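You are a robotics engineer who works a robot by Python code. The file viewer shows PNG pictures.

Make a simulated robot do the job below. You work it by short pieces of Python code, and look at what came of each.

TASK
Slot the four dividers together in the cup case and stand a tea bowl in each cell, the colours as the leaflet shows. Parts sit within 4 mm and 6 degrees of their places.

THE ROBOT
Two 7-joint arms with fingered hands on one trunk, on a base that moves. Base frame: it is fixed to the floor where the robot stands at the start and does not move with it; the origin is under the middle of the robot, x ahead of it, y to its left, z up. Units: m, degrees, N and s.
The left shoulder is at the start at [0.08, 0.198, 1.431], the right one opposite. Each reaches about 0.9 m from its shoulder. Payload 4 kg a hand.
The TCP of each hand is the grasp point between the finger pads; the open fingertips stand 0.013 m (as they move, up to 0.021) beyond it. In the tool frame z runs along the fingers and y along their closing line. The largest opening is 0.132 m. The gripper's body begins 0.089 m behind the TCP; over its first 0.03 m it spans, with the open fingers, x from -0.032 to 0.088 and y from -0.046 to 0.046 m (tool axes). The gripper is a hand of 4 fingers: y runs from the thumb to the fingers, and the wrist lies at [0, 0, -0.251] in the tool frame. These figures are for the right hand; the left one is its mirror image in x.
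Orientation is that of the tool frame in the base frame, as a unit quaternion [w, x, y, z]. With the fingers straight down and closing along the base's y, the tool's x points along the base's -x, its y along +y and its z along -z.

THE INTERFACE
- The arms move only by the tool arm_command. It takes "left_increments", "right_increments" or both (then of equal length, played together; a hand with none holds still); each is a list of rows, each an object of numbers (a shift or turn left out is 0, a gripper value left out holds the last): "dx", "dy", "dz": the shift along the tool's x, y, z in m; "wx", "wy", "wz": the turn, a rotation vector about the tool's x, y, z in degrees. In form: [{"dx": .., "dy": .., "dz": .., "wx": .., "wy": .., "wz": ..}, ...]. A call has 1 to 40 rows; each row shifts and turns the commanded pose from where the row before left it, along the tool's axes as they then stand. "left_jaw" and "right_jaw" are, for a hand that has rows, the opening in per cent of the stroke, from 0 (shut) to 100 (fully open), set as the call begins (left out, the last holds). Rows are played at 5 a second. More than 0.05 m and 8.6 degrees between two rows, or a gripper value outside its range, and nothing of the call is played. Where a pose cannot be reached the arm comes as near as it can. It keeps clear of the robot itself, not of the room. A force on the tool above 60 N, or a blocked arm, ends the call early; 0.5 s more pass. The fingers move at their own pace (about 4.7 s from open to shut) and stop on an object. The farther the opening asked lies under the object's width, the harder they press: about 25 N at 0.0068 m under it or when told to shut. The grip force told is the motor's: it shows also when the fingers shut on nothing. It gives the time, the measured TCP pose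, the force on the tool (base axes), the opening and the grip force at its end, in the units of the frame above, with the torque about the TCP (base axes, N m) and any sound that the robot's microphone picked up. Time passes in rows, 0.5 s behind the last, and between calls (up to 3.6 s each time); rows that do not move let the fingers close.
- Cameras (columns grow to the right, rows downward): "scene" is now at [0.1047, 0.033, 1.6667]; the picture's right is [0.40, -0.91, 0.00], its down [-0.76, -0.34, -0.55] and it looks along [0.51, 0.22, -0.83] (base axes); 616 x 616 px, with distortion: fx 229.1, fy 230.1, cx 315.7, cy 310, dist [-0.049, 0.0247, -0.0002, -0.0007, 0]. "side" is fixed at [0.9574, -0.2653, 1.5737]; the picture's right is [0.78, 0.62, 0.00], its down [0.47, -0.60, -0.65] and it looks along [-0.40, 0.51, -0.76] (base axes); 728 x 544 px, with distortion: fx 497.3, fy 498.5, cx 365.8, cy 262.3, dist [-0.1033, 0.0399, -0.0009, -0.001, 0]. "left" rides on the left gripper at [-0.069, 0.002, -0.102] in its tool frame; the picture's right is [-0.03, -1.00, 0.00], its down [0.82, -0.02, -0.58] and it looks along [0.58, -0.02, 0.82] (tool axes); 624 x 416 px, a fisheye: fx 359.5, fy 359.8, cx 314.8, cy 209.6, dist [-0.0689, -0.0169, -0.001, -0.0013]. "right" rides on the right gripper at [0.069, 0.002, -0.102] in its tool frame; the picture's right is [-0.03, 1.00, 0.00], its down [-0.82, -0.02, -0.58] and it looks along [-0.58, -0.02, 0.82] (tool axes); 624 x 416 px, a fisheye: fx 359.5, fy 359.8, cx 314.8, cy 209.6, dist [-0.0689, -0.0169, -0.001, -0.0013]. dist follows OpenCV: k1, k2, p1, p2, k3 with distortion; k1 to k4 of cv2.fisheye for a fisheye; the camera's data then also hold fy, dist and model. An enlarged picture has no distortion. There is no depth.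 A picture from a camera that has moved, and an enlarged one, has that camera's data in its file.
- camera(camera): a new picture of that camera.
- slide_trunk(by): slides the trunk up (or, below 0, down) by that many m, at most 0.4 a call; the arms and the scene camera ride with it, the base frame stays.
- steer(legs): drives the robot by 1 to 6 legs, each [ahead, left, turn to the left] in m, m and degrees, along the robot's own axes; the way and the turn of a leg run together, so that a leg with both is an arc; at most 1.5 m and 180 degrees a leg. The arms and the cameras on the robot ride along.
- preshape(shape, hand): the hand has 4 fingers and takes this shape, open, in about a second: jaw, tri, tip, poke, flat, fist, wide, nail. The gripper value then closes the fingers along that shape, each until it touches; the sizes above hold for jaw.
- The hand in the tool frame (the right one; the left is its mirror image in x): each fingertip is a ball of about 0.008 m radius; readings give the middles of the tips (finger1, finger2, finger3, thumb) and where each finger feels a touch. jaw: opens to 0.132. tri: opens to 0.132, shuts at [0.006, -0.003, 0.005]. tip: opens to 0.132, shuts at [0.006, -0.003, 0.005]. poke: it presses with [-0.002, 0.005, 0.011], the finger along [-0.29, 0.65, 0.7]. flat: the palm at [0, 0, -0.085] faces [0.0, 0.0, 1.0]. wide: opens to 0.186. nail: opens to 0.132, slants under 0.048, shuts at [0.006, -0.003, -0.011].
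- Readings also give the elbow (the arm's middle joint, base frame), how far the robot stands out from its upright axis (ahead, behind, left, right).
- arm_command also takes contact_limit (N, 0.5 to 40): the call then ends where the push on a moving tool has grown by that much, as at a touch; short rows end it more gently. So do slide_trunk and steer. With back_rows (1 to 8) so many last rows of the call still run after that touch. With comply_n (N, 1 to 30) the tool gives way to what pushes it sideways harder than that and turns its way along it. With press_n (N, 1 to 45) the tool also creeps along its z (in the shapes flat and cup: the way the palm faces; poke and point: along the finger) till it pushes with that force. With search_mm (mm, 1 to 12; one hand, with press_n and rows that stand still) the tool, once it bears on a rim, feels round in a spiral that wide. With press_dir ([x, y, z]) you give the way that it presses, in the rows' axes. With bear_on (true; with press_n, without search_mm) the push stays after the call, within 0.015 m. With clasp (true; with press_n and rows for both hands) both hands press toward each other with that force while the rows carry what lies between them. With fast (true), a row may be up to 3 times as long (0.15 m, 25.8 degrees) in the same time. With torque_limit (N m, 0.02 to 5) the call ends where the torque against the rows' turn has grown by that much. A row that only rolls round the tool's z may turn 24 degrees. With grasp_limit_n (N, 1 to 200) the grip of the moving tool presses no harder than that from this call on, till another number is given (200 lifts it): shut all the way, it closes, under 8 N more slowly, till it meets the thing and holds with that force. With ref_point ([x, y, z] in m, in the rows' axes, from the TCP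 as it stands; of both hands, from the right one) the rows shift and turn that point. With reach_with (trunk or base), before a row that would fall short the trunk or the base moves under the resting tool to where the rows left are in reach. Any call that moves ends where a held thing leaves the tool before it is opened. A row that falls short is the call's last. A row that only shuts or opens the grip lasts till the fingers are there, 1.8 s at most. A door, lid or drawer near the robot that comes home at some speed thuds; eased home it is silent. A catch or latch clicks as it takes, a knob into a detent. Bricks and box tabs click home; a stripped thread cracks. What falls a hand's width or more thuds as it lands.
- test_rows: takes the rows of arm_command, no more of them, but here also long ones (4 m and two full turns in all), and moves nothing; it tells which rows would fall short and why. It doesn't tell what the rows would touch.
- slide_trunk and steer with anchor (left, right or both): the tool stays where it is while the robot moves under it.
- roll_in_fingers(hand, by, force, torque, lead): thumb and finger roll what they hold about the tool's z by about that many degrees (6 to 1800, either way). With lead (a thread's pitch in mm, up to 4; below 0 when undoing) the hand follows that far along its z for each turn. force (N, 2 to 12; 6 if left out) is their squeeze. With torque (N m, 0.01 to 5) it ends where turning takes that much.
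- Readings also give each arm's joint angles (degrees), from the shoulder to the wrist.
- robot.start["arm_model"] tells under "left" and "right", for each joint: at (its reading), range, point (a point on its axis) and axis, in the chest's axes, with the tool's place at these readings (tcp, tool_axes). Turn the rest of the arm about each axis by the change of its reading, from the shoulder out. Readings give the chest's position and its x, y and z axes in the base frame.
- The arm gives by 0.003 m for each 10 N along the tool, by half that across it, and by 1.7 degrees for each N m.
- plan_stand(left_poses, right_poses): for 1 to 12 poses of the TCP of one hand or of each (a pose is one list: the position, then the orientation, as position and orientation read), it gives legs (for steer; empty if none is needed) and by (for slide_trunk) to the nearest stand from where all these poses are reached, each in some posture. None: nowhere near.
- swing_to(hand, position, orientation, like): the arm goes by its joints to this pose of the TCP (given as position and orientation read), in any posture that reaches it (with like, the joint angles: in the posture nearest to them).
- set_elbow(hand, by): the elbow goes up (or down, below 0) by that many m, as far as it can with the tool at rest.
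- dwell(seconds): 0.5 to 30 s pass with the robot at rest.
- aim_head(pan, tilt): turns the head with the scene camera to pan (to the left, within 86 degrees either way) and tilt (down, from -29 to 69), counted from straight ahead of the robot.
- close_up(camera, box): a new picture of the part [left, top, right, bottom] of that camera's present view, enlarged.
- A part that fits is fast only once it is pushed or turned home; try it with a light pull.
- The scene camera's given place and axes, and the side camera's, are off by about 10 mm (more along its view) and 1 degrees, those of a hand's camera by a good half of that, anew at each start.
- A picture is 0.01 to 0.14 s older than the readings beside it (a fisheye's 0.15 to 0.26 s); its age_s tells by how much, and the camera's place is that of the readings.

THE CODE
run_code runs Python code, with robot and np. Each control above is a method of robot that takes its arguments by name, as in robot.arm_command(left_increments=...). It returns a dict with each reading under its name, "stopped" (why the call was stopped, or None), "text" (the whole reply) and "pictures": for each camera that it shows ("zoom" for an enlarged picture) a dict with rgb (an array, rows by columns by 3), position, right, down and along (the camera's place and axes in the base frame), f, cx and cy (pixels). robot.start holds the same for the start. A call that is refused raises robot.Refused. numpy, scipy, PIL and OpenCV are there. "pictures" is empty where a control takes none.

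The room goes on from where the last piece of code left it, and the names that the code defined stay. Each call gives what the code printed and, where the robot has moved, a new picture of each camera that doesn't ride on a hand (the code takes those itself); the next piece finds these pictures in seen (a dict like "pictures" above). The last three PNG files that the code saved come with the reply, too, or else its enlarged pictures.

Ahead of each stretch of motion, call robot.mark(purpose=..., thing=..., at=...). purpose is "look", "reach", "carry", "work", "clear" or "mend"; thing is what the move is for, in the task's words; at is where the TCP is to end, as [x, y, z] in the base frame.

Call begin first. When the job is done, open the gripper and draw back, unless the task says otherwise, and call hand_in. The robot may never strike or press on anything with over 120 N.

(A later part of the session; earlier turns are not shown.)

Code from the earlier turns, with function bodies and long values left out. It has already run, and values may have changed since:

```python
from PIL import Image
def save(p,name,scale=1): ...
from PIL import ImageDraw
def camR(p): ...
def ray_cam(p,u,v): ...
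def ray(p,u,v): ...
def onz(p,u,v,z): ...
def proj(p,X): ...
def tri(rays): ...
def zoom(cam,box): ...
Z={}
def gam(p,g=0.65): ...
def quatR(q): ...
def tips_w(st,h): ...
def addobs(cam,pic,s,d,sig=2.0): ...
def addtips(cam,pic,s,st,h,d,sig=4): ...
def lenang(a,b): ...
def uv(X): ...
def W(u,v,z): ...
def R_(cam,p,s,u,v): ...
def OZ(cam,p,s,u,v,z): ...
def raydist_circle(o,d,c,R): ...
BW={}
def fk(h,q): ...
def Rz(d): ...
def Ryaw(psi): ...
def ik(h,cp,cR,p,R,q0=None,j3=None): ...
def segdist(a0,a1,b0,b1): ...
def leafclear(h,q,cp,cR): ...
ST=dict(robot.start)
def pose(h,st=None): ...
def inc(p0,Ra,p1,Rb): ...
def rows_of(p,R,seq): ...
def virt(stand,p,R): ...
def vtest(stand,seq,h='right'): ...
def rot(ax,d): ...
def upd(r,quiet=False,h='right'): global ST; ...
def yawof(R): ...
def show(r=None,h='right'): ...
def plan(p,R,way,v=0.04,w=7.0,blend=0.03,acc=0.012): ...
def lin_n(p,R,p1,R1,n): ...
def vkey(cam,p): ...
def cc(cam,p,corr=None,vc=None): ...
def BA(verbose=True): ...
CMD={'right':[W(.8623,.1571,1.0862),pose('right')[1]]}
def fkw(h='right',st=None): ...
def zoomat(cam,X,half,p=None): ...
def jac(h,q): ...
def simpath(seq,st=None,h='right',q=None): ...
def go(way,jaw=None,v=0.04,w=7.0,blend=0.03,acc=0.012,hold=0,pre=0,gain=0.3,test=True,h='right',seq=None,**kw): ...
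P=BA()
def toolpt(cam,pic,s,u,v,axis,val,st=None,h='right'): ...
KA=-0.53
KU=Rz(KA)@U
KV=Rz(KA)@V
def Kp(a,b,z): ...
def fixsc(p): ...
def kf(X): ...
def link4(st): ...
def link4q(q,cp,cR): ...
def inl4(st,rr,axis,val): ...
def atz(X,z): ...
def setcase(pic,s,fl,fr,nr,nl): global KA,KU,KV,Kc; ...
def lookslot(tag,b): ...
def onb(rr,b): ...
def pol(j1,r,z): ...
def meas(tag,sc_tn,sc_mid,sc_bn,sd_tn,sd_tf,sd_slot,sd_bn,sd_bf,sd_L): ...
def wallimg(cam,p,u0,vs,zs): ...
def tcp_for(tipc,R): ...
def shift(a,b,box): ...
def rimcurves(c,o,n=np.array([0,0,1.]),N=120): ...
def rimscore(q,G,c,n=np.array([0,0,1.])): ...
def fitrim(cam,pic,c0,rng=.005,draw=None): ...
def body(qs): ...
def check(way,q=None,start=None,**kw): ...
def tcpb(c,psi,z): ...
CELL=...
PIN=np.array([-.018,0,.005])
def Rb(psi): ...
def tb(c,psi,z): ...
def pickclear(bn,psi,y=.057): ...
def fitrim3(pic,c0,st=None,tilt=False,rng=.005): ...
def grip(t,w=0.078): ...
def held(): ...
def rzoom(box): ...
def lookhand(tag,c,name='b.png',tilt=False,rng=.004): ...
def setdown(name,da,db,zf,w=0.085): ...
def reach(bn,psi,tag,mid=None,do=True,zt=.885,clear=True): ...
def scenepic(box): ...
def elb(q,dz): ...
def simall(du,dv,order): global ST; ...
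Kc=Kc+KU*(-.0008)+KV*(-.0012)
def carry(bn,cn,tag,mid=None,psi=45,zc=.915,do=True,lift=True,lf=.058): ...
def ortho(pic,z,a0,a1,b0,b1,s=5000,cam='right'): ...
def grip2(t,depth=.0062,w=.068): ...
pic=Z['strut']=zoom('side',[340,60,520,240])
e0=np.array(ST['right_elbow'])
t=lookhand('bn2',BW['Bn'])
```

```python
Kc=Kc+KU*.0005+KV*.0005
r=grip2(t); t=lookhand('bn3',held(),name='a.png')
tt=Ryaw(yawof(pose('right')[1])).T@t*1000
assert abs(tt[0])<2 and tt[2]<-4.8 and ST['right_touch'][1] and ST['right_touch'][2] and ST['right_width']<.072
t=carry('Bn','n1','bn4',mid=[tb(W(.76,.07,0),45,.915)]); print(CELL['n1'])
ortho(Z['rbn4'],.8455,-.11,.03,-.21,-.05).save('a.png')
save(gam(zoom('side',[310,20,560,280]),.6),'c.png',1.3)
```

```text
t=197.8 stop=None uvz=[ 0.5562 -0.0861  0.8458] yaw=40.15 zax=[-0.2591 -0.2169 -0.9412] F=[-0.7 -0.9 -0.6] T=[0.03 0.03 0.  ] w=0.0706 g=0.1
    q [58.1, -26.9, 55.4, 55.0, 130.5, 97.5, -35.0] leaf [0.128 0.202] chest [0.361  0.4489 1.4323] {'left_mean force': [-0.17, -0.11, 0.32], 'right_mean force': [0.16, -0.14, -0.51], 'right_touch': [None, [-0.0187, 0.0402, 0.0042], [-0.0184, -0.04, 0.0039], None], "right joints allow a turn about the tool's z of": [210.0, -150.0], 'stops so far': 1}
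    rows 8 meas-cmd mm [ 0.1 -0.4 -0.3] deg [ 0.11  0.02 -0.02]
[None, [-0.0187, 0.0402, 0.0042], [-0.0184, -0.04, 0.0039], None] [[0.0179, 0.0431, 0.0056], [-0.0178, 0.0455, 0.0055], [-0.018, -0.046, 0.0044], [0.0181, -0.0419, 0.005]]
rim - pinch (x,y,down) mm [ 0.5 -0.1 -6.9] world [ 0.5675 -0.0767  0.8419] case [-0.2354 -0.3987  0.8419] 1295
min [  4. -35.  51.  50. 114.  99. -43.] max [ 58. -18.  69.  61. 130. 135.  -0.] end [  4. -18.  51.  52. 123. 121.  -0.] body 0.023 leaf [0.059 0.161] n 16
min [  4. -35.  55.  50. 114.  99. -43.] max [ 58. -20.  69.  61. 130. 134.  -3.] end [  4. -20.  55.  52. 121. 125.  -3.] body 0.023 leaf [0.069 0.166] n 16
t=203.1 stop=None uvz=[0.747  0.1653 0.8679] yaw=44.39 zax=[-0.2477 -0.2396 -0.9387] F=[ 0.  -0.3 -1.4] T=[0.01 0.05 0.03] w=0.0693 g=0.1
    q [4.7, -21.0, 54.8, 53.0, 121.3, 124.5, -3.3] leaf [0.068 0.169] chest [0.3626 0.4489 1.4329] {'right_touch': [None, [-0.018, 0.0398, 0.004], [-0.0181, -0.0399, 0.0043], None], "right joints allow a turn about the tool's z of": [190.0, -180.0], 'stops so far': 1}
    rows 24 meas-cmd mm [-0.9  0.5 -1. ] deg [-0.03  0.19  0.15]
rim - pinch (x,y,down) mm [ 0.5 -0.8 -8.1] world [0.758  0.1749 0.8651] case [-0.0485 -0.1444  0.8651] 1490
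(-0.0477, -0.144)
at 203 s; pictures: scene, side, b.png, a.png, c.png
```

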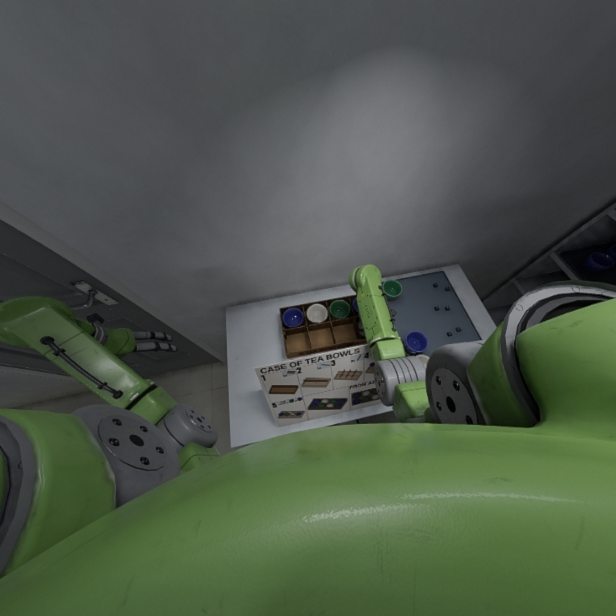

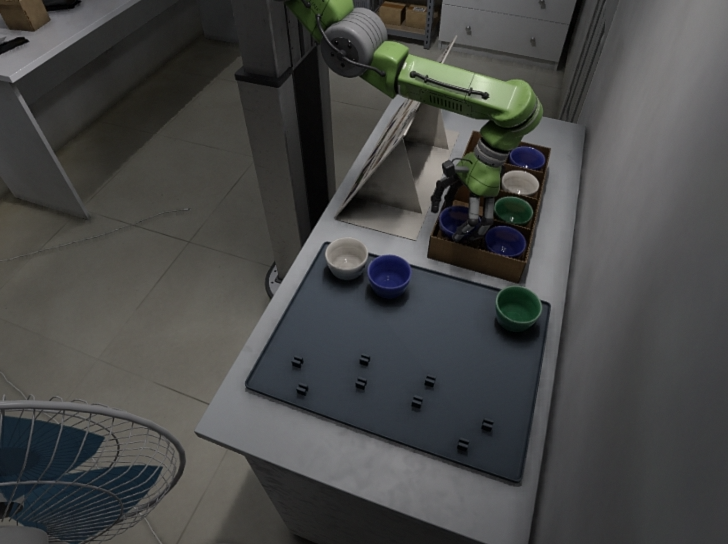

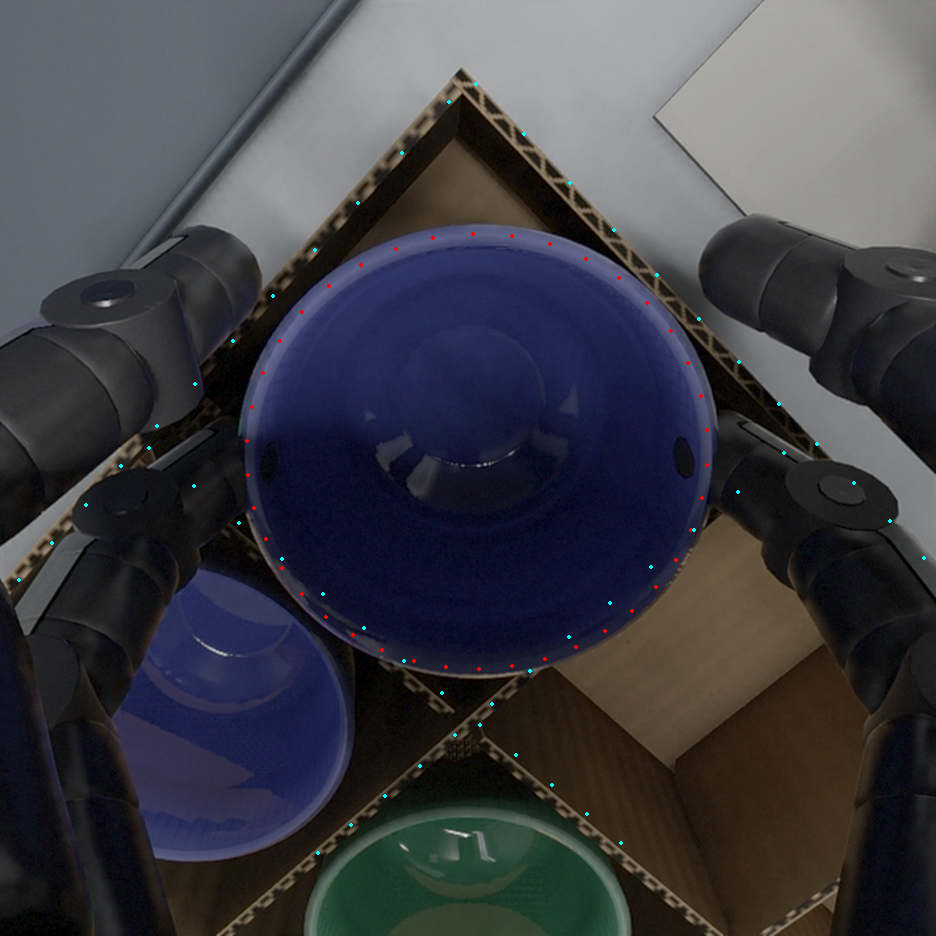

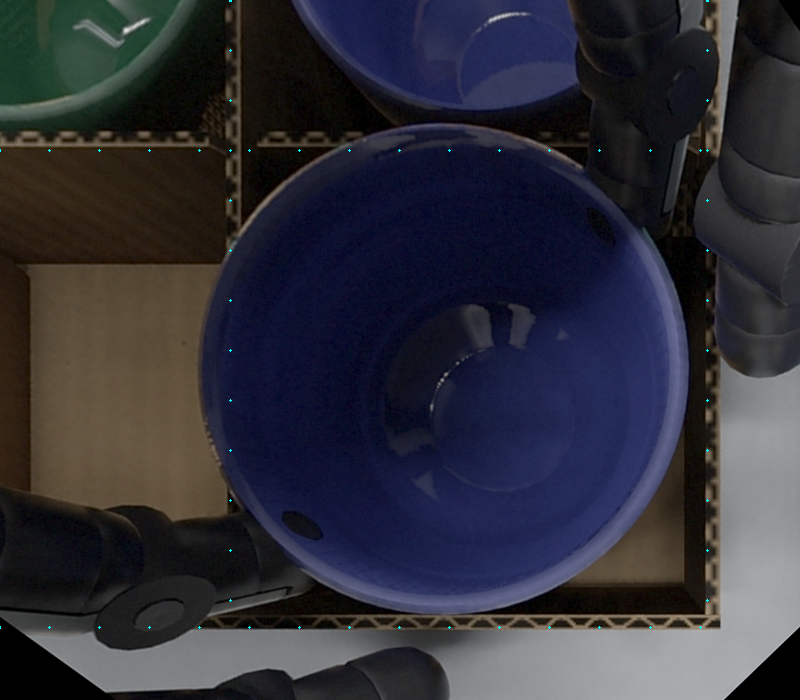

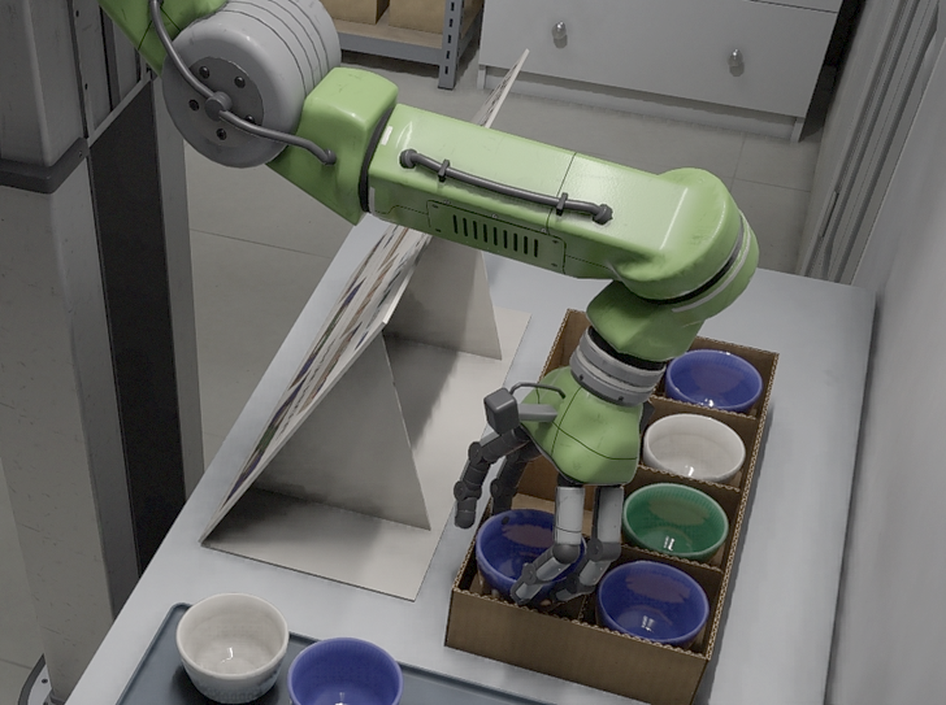

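```python
setdown('blue',0.0018,0.0005,0.842,w=0.0862)
t=lookhand('bn5',Kp(*CELL['n1'],.8406))
ortho(Z['rbn5'],.8455,-.11,.03,-.21,-.05).save('a.png')
reach('Wn',15,'x',mid=[tb(W(.75,.07,0),35,.885)],do=False);
```

```text
t=204.4 stop=None uvz=[0.7487 0.1655 0.8528] yaw=44.49 zax=[-0.2474 -0.2397 -0.9388] F=[-0.8  0.7 -1.3] T=[-0.03 -0.01  0.01] w=0.0692 g=0.0
    q [4.4, -18.6, 51.4, 52.0, 123.2, 121.5, -0.7] leaf [0.06  0.162] chest [0.3625 0.4488 1.4329] {'right_touch': [None, [-0.0177, 0.0403, 0.0043], [-0.0184, -0.0405, 0.0039], None], "right joints allow a turn about the tool's z of": [180.0, -180.0], 'stops so far': 1}
    rows 4 meas-cmd mm [-0.7  0.1 -0.4] deg [0.01 0.06 0.14]
pinch [-0.047  -0.1431  0.8419]
t=208.5 stop=None uvz=[0.748  0.1665 0.8527] yaw=44.49 zax=[-0.2474 -0.2397 -0.9388] F=[0.  0.4 0.7] T=[-0.01  0.03  0.06] w=0.0848 g=0.2
    q [4.4, -18.7, 51.5, 52.1, 123.2, 121.5, -0.8] leaf [0.06  0.163] chest [0.3623 0.4491 1.433 ] {'left_mean force': [-0.06, 0.02, -0.01], 'right_mean force': [-0.09, 0.15, -0.92], 'right_touch': [None, None, [-0.0142, -0.0516, 0.0121], None], "right joints allow a turn about the tool's z of": [180.0, -180.0], 'stops so far': 1}
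    rows 1 meas-cmd mm [-1.1  1.  -0.4] deg [0.   0.02 0.04]
[[0.0179, 0.0513, 0.0055], [-0.0178, 0.05, 0.0056], [-0.0183, -0.0488, 0.0052], [0.0177, -0.0514, 0.0051]]
rim - pinch (x,y,down) mm [ 0.6 -1.   0.3] world [0.7591 0.176  0.8415] case [-0.0474 -0.1434  0.8415] 1354
min [  4. -43.  53.  50. 118. 114. -14.] max [ 46. -18.  63.  68. 125. 128.  -2.] end [ 46. -39.  56.  66. 125. 114.  -8.] body 0.012 leaf [0.065 0.163] n 13
  pickclear 0.036 True
at 208 s; pictures: scene, side, b.png, a.png
```

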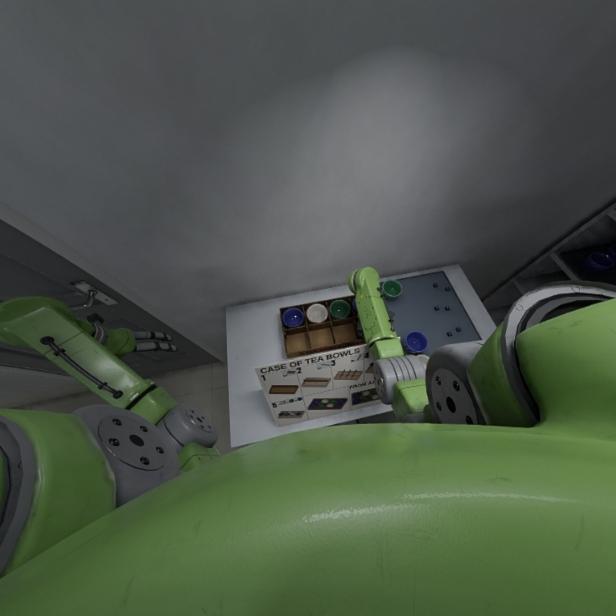

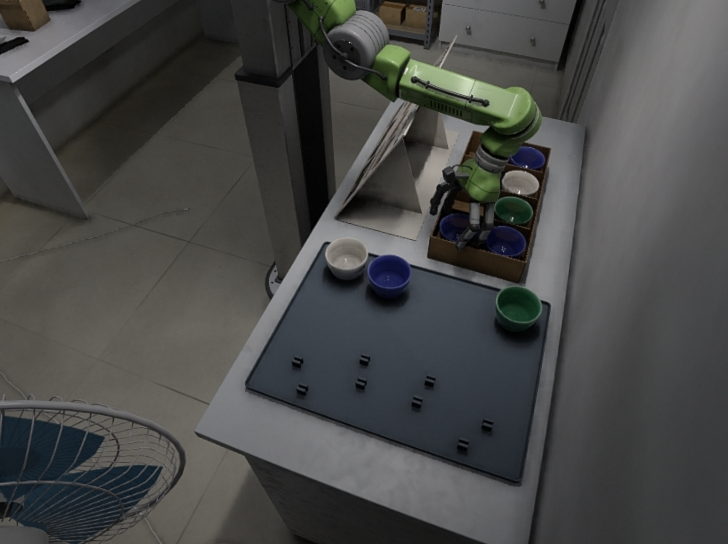

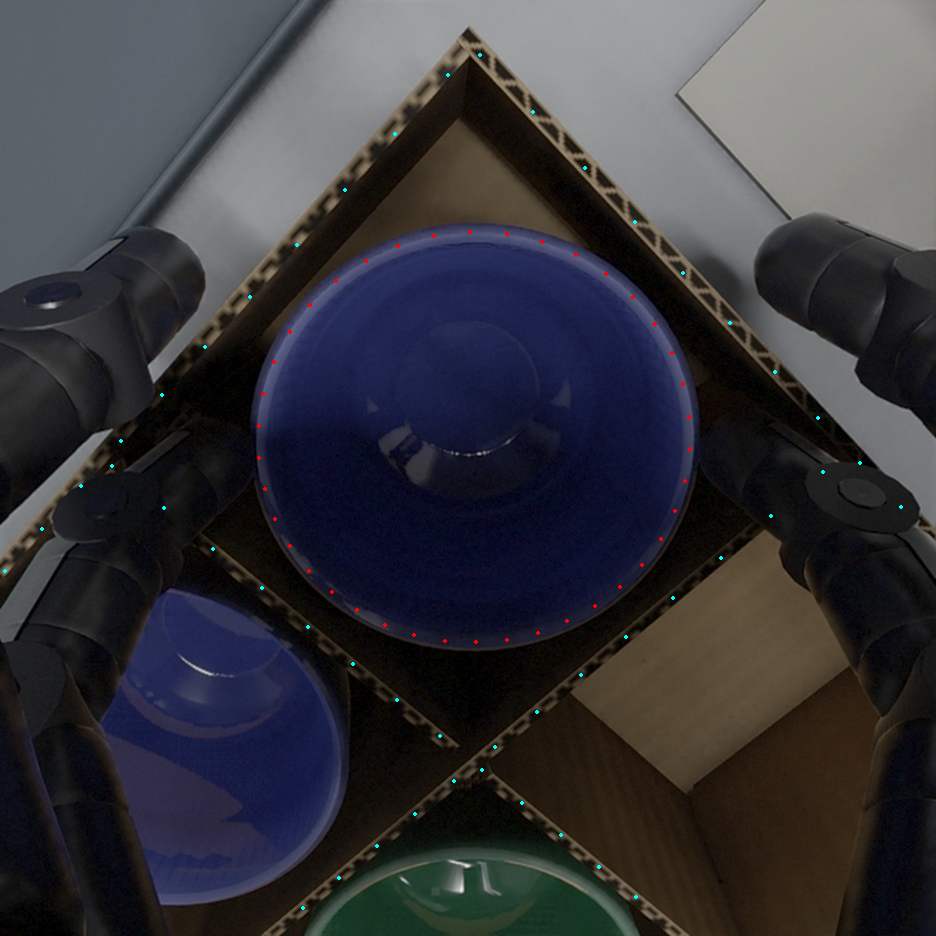

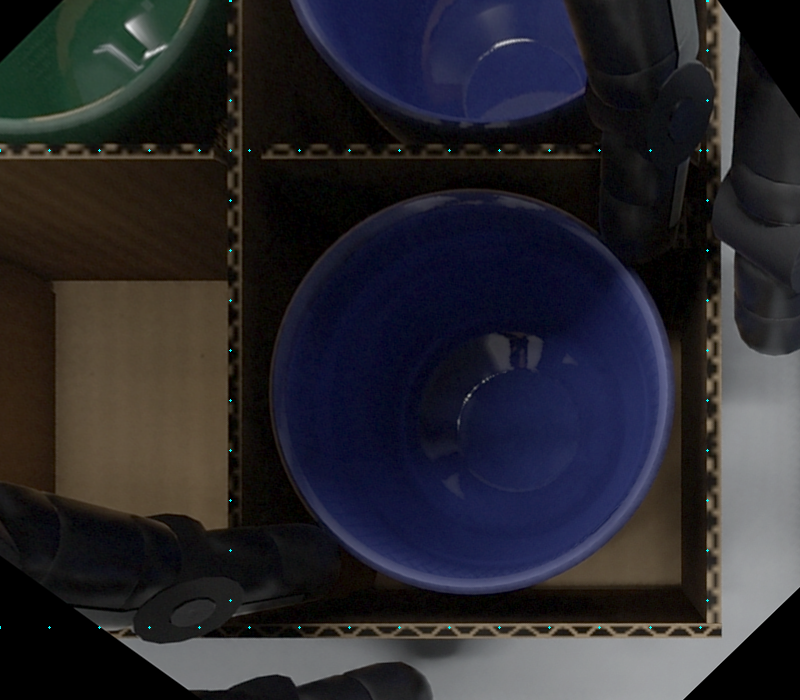

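```python
ce=Kp(*CELL['n2'],0)
for psi in (-10,0,10,20):
    print(psi); qs=reach('Wn',psi,'x',mid=[tb(W(.75,.07,0),30,.885)],do=False)
    check([tb(BW['Wn'],psi,.912),tb(W(.76,.06,0),30,.915),tb(ce,44.2,.915),tb(ce,44.2,.841)],q=qs[-1],start=tb(BW['Wn'],psi,.836),blend=.018,v=.025)
```

```text
-10
min [  4. -37.  53.  49. 118. 123.  -9.] max [ 50. -17.  62.  65. 124. 133.   6.] end [ 50. -33.  54.  63. 124. 124.   6.] body 0.023 leaf [0.065 0.163] n 14
  pickclear 0.0572 True
min [-10. -41.  48.  47. 112. 126. -13.] max [ 50. -16.  70.  66. 123. 142.  10.] end [-10. -16.  48.  53. 123. 127.  10.] body 0.018 leaf [0.058 0.156] n 25
0
min [  4. -39.  53.  49. 118. 121.  -9.] max [ 48. -17.  63.  66. 124. 130.   0.] end [ 48. -35.  55.  64. 124. 121.   0.] body 0.019 leaf [0.065 0.163] n 13
  pickclear 0.0512 True
min [-10. -43.  48.  47. 112. 122. -14.] max [ 48. -16.  70.  67. 123. 142.  10.] end [-10. -16.  48.  53. 123. 128.  10.] body 0.014 leaf [0.058 0.156] n 25
10
min [  4. -41.  53.  49. 118. 117. -11.] max [ 47. -17.  63.  67. 124. 129.  -2.] end [ 47. -37.  56.  65. 124. 117.  -5.] body 0.015 leaf [0.065 0.163] n 13
  pickclear 0.0411 True
min [-10. -45.  48.  48. 112. 118. -16.] max [ 47. -16.  70.  69. 123. 142.  10.] end [-10. -16.  48.  53. 123. 128.  10.] body 0.009 leaf [0.058 0.156] n 25
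20
min [  4. -44.  53.  49. 118. 112. -16.] max [ 46. -17.  63.  69. 125. 128.  -2.] end [ 46. -40.  56.  67. 125. 112. -11.] body 0.01 leaf [0.065 0.163] n 13
  pickclear 0.031 True
min [-10. -48.  48.  48. 112. 114. -21.] max [ 46. -16.  70.  72. 124. 142.  10.] end [-10. -16.  48.  53. 123. 128.  10.] body 0.005 leaf [0.058 0.156] n 25
at 208 s; pictures: none, as the robot has not moved
```

```python
t=reach('Wn',0,'wn1',mid=[tb(W(.745,.065,0),28,.885)])
```

```text
min [  4. -39.  53.  50. 118. 121.  -9.] max [ 48. -17.  63.  66. 124. 130.   0.] end [ 48. -35.  55.  64. 124. 121.   0.] body 0.02 leaf [0.065 0.163] n 13
  pickclear 0.0512 True
t=209.6 stop=None uvz=[0.7488 0.1666 0.8738] yaw=44.49 zax=[-0.2474 -0.2397 -0.9388] F=[ 0.1  0.4 -0.7] T=[ 0.01 -0.04 -0.02] w=0.0866 g=0.0
    q [4.4, -21.1, 55.7, 53.2, 120.4, 126.0, -4.2] leaf [0.073 0.169] chest [0.3625 0.449  1.4329] {"right joints allow a turn about the tool's z of": [190.0, -180.0], 'stops so far': 1}
    rows 3 meas-cmd mm [-0.1  0.9 -1.2] deg [0.   0.01 0.01]
t=212.7 stop=None uvz=[0.5497 0.034  0.8455] yaw=0.03 zax=[-0.3433 -0.001  -0.9392] F=[-0.1  0.1 -0.8] T=[ 0.01 -0.01 -0.03] w=0.0957 g=0.1
    q [48.9, -35.5, 55.4, 64.0, 124.0, 120.1, 0.3] leaf [0.097 0.221] chest [0.3618 0.4503 1.4329] {"right joints allow a turn about the tool's z of": [180.0, -130.0], 'stops so far': 1}
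    rows 14 meas-cmd mm [-1.6  1.8 -1.2] deg [-0.04  0.08  0.04]
rim - pinch (x,y,down) mm [-1.9 -1.1 -5.8] world [0.5668 0.0329 0.8404] case [-0.2377 -0.2891  0.8404] 1342
at 213 s; pictures: scene, side, b.png
```

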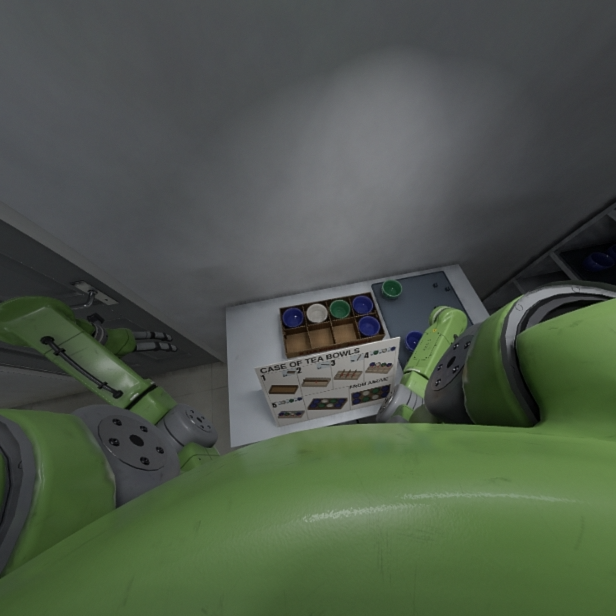

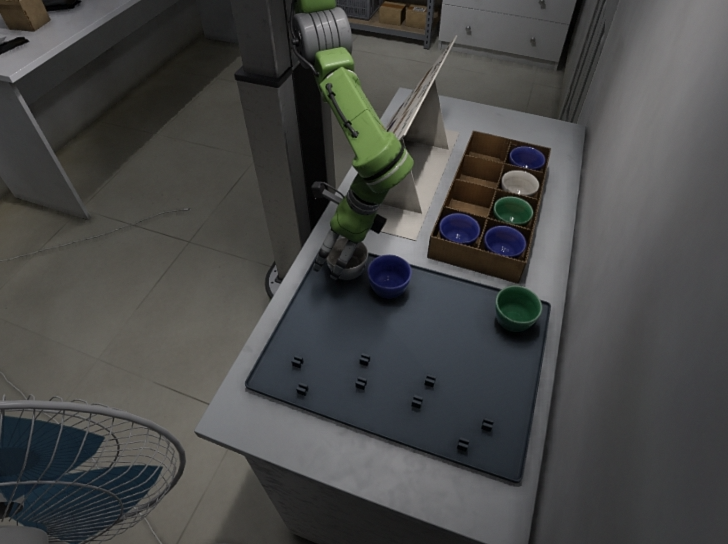

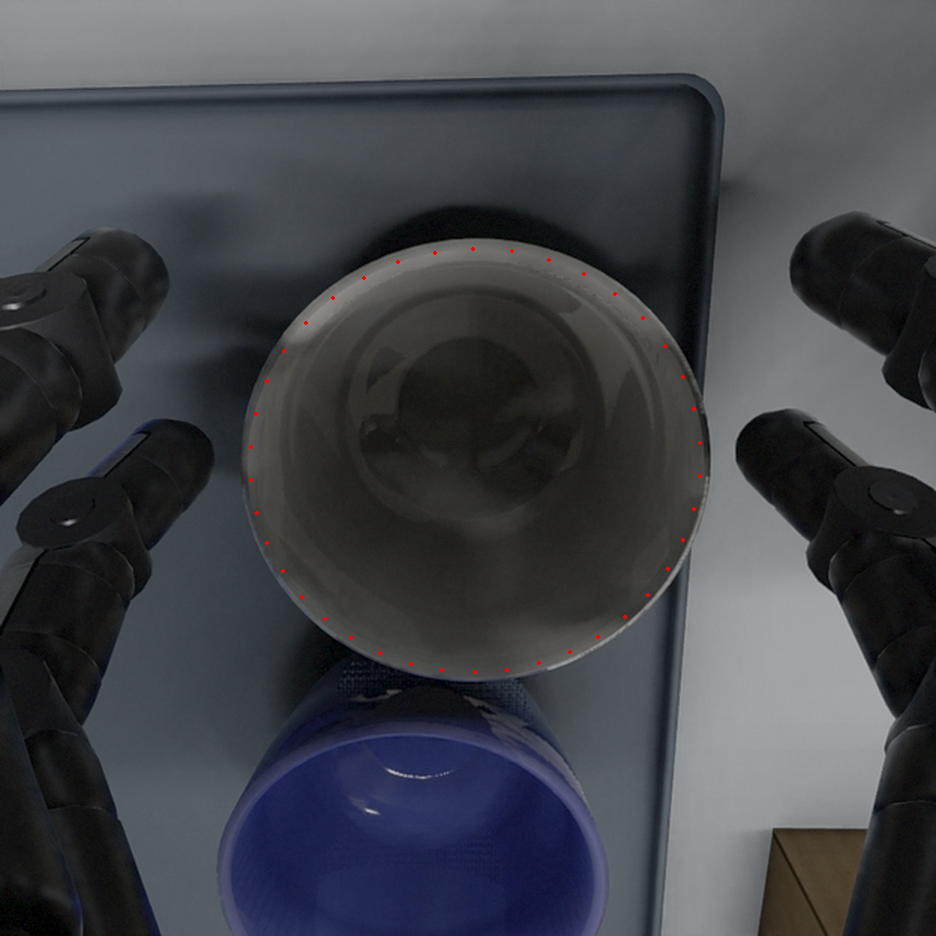

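```python
r=grip2(t); t=lookhand('wn2',held(),name='a.png')
tt=Ryaw(yawof(pose('right')[1])).T@t*1000
assert abs(tt[0])<1.8 and tt[2]<-4.8 and ST['right_touch'][1] and ST['right_touch'][2] and ST['right_width']<.072
t=carry('Wn','n2','wn3',mid=[tb(W(.76,.06,0),28,.915)]); print(CELL['n2'])
ortho(Z['rwn3'],.8455,-.11,.03,-.21,.02).save('a.png')
save(gam(zoom('side',[310,0,560,260]),.6),'c.png',1.3)
```

```text
t=214.8 stop=None uvz=[0.5524 0.0323 0.8448] yaw=0.15 zax=[-0.3451 -0.001  -0.9386] F=[-0.6  0.7 -1.1] T=[-0.01  0.03 -0.02] w=0.071 g=0.0
    q [48.6, -35.2, 55.3, 63.8, 124.0, 120.2, 0.5] leaf [0.096 0.22 ] chest [0.3619 0.4501 1.4329] {'left_mean force': [0.03, -0.07, 0.1], 'right_mean force': [-0.19, 0.11, -1.25], 'right_touch': [None, [-0.0195, 0.041, 0.004], [-0.0191, -0.0412, 0.0041], None], "right joints allow a turn about the tool's z of": [180.0, -140.0], 'stops so far': 1}
    rows 8 meas-cmd mm [ 0.2 -0.4 -0.7] deg [0.02 0.13 0.12]
[None, [-0.0195, 0.041, 0.004], [-0.0191, -0.0412, 0.0041], None] [[0.0184, 0.0425, 0.005], [-0.0182, 0.047, 0.0052], [-0.0174, -0.0462, 0.0052], [0.0181, -0.0419, 0.0052]]
rim - pinch (x,y,down) mm [-0.9 -0.7 -7.7] world [0.5685 0.0316 0.8415] case [-0.236  -0.2903  0.8415] 1313
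min [-10. -43.  48.  46. 113. 122. -12.] max [ 48. -16.  71.  67. 124. 142.  10.] end [-10. -16.  48.  52. 124. 127.  10.] body 0.014 leaf [0.058 0.156] n 18
min [-10. -43.  52.  47. 113. 122. -12.] max [ 48. -16.  71.  67. 123. 141.   7.] end [-10. -18.  52.  53. 121. 131.   7.] body 0.014 leaf [0.068 0.161] n 17
t=220.9 stop=None uvz=[0.7503 0.2588 0.8686] yaw=43.59 zax=[-0.2481 -0.2416 -0.9381] F=[-0.1  0.3 -2. ] T=[-0.03 -0.01  0.02] w=0.0698 g=0.1
    q [-9.9, -15.9, 46.2, 59.2, 118.3, 134.5, 4.9] leaf [0.062 0.156] chest [0.3632 0.4503 1.4326] {'right_touch': [None, [-0.0191, 0.0415, 0.0036], [-0.0195, -0.0404, 0.004], None], "right joints allow a turn about the tool's z of": [180.0, -190.0], 'stops so far': 1}
    rows 26 meas-cmd mm [ 1.  -1.9 -0.3] deg [-0.33  0.04 -0.53]
rim - pinch (x,y,down) mm [-1.4 -0.8 -8.4] world [0.7629 0.2697 0.866 ] case [-0.045  -0.0496  0.866 ] 1470
(-0.0477, -0.048)
at 221 s; pictures: scene, side, b.png, a.png, c.png
```

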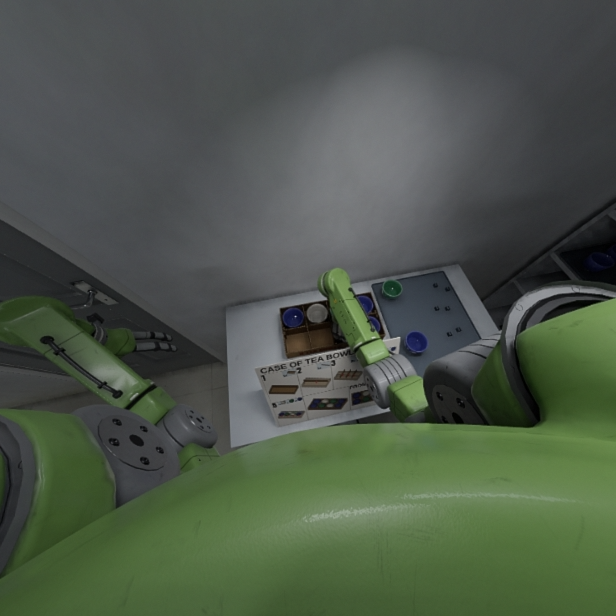

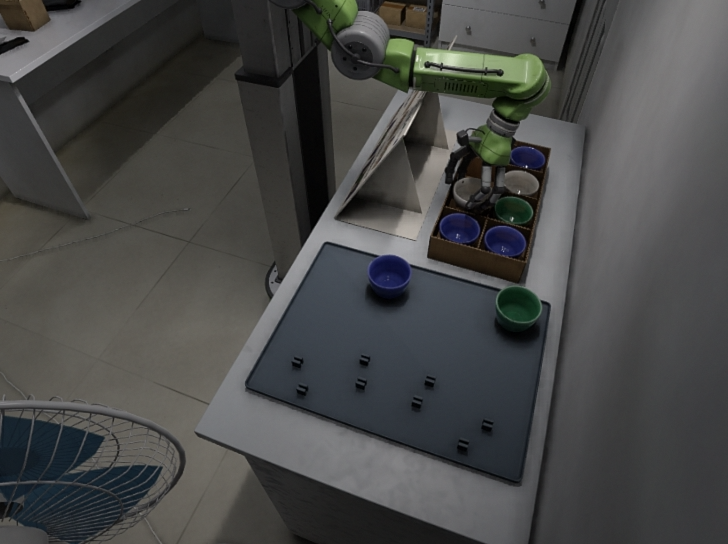

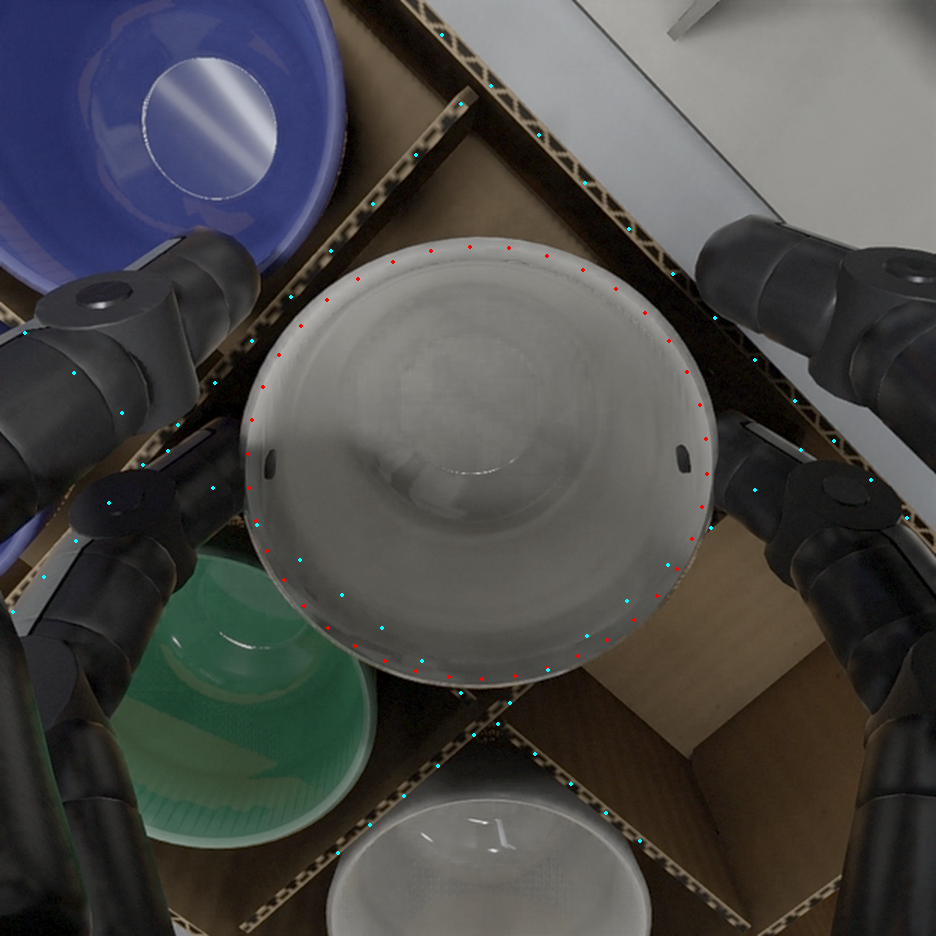

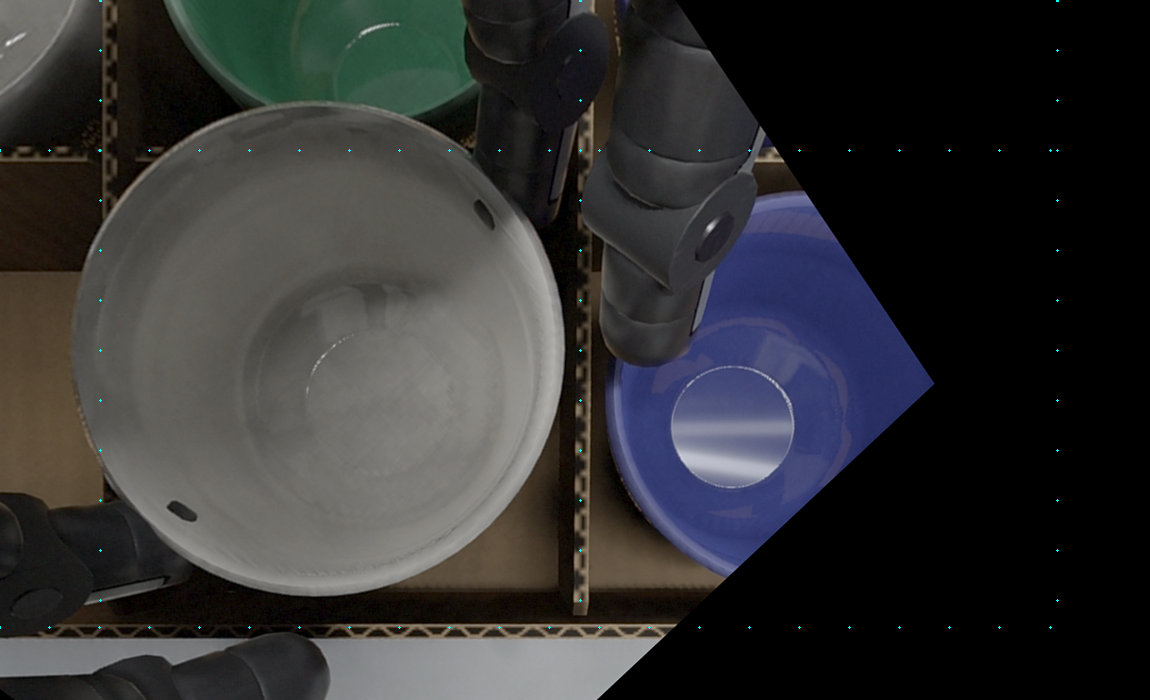

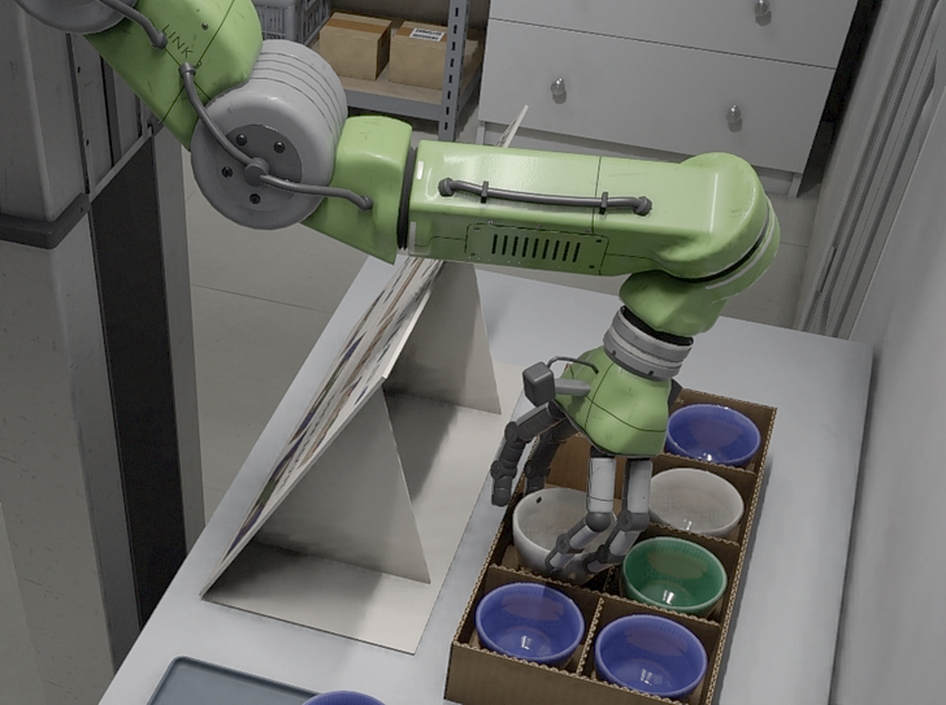

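```python
cp=np.array(ST['chest position']); cR=np.array(ST['chest axes']).T
q0=np.array(ST['right_joint angles'])
pic=zoom('side',[310,0,560,260]); im=Image.fromarray(gam(pic,.6)); d=ImageDraw.Draw(im)
pts=fk('right',q0)[2]@cR.T+cp
for x in proj(cc('side',pic),pts[2:7]): d.ellipse([x[0]-3,x[1]-3,x[0]+3,x[1]+3],fill='red')
im.save('a.png')
for e in (0,.012):
    q=check([tb(Kp(*CELL['n2'],0),44.2,.841)],q=elb(q0,e))[-1]
    pts=fk('right',q)[2]@cR.T+cp; print([uv(x) for x in pts[3:6]])
    st=tb(Kp(*CELL['n2'],0),44.2,.841)
    for bn,psi,cn,mid in (('Gl',80,'n3',[]),('B1',30,'n4',[(.77,.08,40)])):
        c=st[0]+st[1]@PIN; ce=Kp(*CELL[cn],0)
        w=[tb(c,45+KA,.885)]+[tb(W(*m[:2],0),m[2],.885) for m in mid]+[tb(BW[bn],psi,.877),tb(BW[bn],psi,.836)]
        print(bn,psi,end=' '); q=check(w,q=q,start=st)[-1]; st=w[-1]
        w=[tb(BW[bn],psi,.915)]+[tb(W(*m[:2],0),m[2],.915) for m in mid[::-1]]+[tb(ce,45+KA,.915),tb(ce,45+KA,.841)]
        print('   ->',cn,end=' '); q=check(w,q=q,start=st)[-1]; st=w[-1]
        pts=fk('right',q)[2]@cR.T+cp; print([uv(x) for x in pts[3:6]])
```

```text
min [-10. -15.  42.  59. 119. 131.   6.] max [-10. -14.  45.  59. 121. 133.   8.] end [-10. -14.  42.  59. 121. 131.   8.] body 1.0 leaf [0.052 0.151] n 3
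[array([0.513 , 0.2654, 1.1393]), array([0.6071, 0.2829, 1.0984]), array([0.8109, 0.3206, 1.0881])]
Gl 80 min [-10. -18.  22.  32. 114.  90. -35.] max [ 18.  23.  52.  59. 133. 139.   6.] end [ 18.  23.  22.  32. 133.  90. -30.] body 0.069 leaf [0.057 0.13 ] n 13
   -> n3 min [-24. -14.  24.  33. 109.  91. -40.] max [ 18.  22.  56.  58. 132. 151.  19.] end [-24.  -5.  35.  57. 123. 135.  19.] body 0.075 leaf [0.052 0.133] n 17
[array([0.5351, 0.2936, 1.1379]), array([0.6228, 0.3325, 1.0975]), array([0.8123, 0.4166, 1.0881])]
B1 30 min [-24. -24.  36.  58. 113. 117. -21.] max [ 36.  -6.  50.  66. 122. 146.  17.] end [ 36. -20.  43.  64. 122. 117. -15.] body 0.04 leaf [0.056 0.135] n 16
   -> n4 min [-35. -26.  20.  53. 106. 119. -28.] max [ 36.  11.  57.  68. 127. 156.  30.] end [-35.  11.  20.  55. 127. 135.  30.] body 0.033 leaf [0.058 0.118] n 20
[array([0.5661, 0.3392, 1.1438]), array([0.644 , 0.3938, 1.1015]), array([0.8136, 0.5126, 1.0881])]
min [-10. -18.  50.  52. 122. 127.   9.] max [-10. -17.  52.  52. 124. 130.  11.] end [-10. -17.  50.  52. 124. 127.  11.] body 1.0 leaf [0.059 0.157] n 3
[array([0.5152, 0.2658, 1.151 ]), array([0.6077, 0.283 , 1.1065]), array([0.8109, 0.3206, 1.0881])]
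Gl 80 min [-10. -20.  27.  26. 118.  88. -33.] max [ 18.  22.  59.  52. 134. 134.   9.] end [ 18.  22.  27.  26. 134.  88. -28.] body 0.062 leaf [0.064 0.141] n 13
   -> n3 min [-24. -17.  29.  27. 113.  89. -38.] max [ 18.  21.  62.  50. 133. 145.  22.] end [-24.  -8.  43.  50. 125. 131.  22.] body 0.068 leaf [0.06 0.14] n 17
[array([0.5371, 0.2945, 1.1496]), array([0.6233, 0.3328, 1.1055]), array([0.8123, 0.4166, 1.0881])]
B1 30 min [-24. -27.  45.  50. 117. 114. -18.] max [ 36.  -9.  59.  58. 124. 141.  20.] end [ 36. -24.  52.  57. 124. 114. -13.] body 0.031 leaf [0.063 0.143] n 16
   -> n4 min [-35. -30.  29.  46. 111. 115. -23.] max [ 36.   8.  66.  60. 129. 150.  33.] end [-35.   8.  29.  47. 129. 131.  33.] body 0.025 leaf [0.065 0.126] n 20
[array([0.5679, 0.3404, 1.1544]), array([0.6445, 0.3942, 1.1088]), array([0.8136, 0.5126, 1.0881])]
at 221 s; pictures: a.png
```

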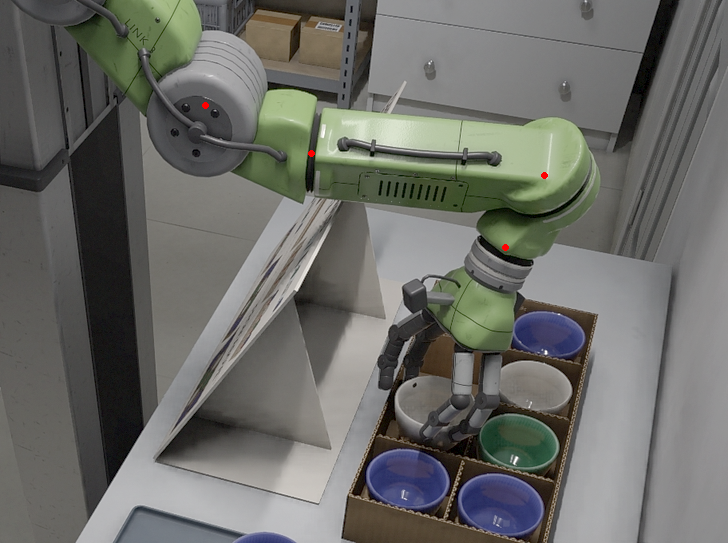

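```python
e0=np.array(ST['right_elbow'])
robot.mark(purpose='carry',thing='white tea bowl',at=tb(Kp(*CELL['n2'],0),44.2,.841)[0].tolist())
r=upd(robot.set_elbow(hand='right',by=0.02)); CMD['right']=list(pose('right')); print(np.array(ST['right_elbow'])-e0)
t=lookhand('wn4',held())
ortho(Z['rwn4'],.8455,-.11,.03,-.12,.02).save('a.png')
```

```text
t=221.6 stop=None uvz=[0.75   0.2588 0.8686] yaw=43.59 zax=[-0.2481 -0.2416 -0.9381] F=[ 0.6  0.5 -0.7] T=[-0.01 -0.01  0.  ] w=0.0698 g=0.1
    q [-9.9, -19.4, 55.5, 50.5, 121.8, 129.5, 8.9] leaf [0.072 0.165] chest [0.3629 0.4503 1.4329] {'right_touch': [None, [-0.0186, 0.0407, 0.0027], [-0.0192, -0.0393, 0.0047], None], 'stops so far': 1}
[0.0037 0.0025 0.0152]
rim - pinch (x,y,down) mm [-1.4 -0.8 -8.3] world [0.7626 0.2697 0.8659] case [-0.0453 -0.0496  0.8659] 1483
at 222 s; pictures: scene, side, b.png, a.png
```

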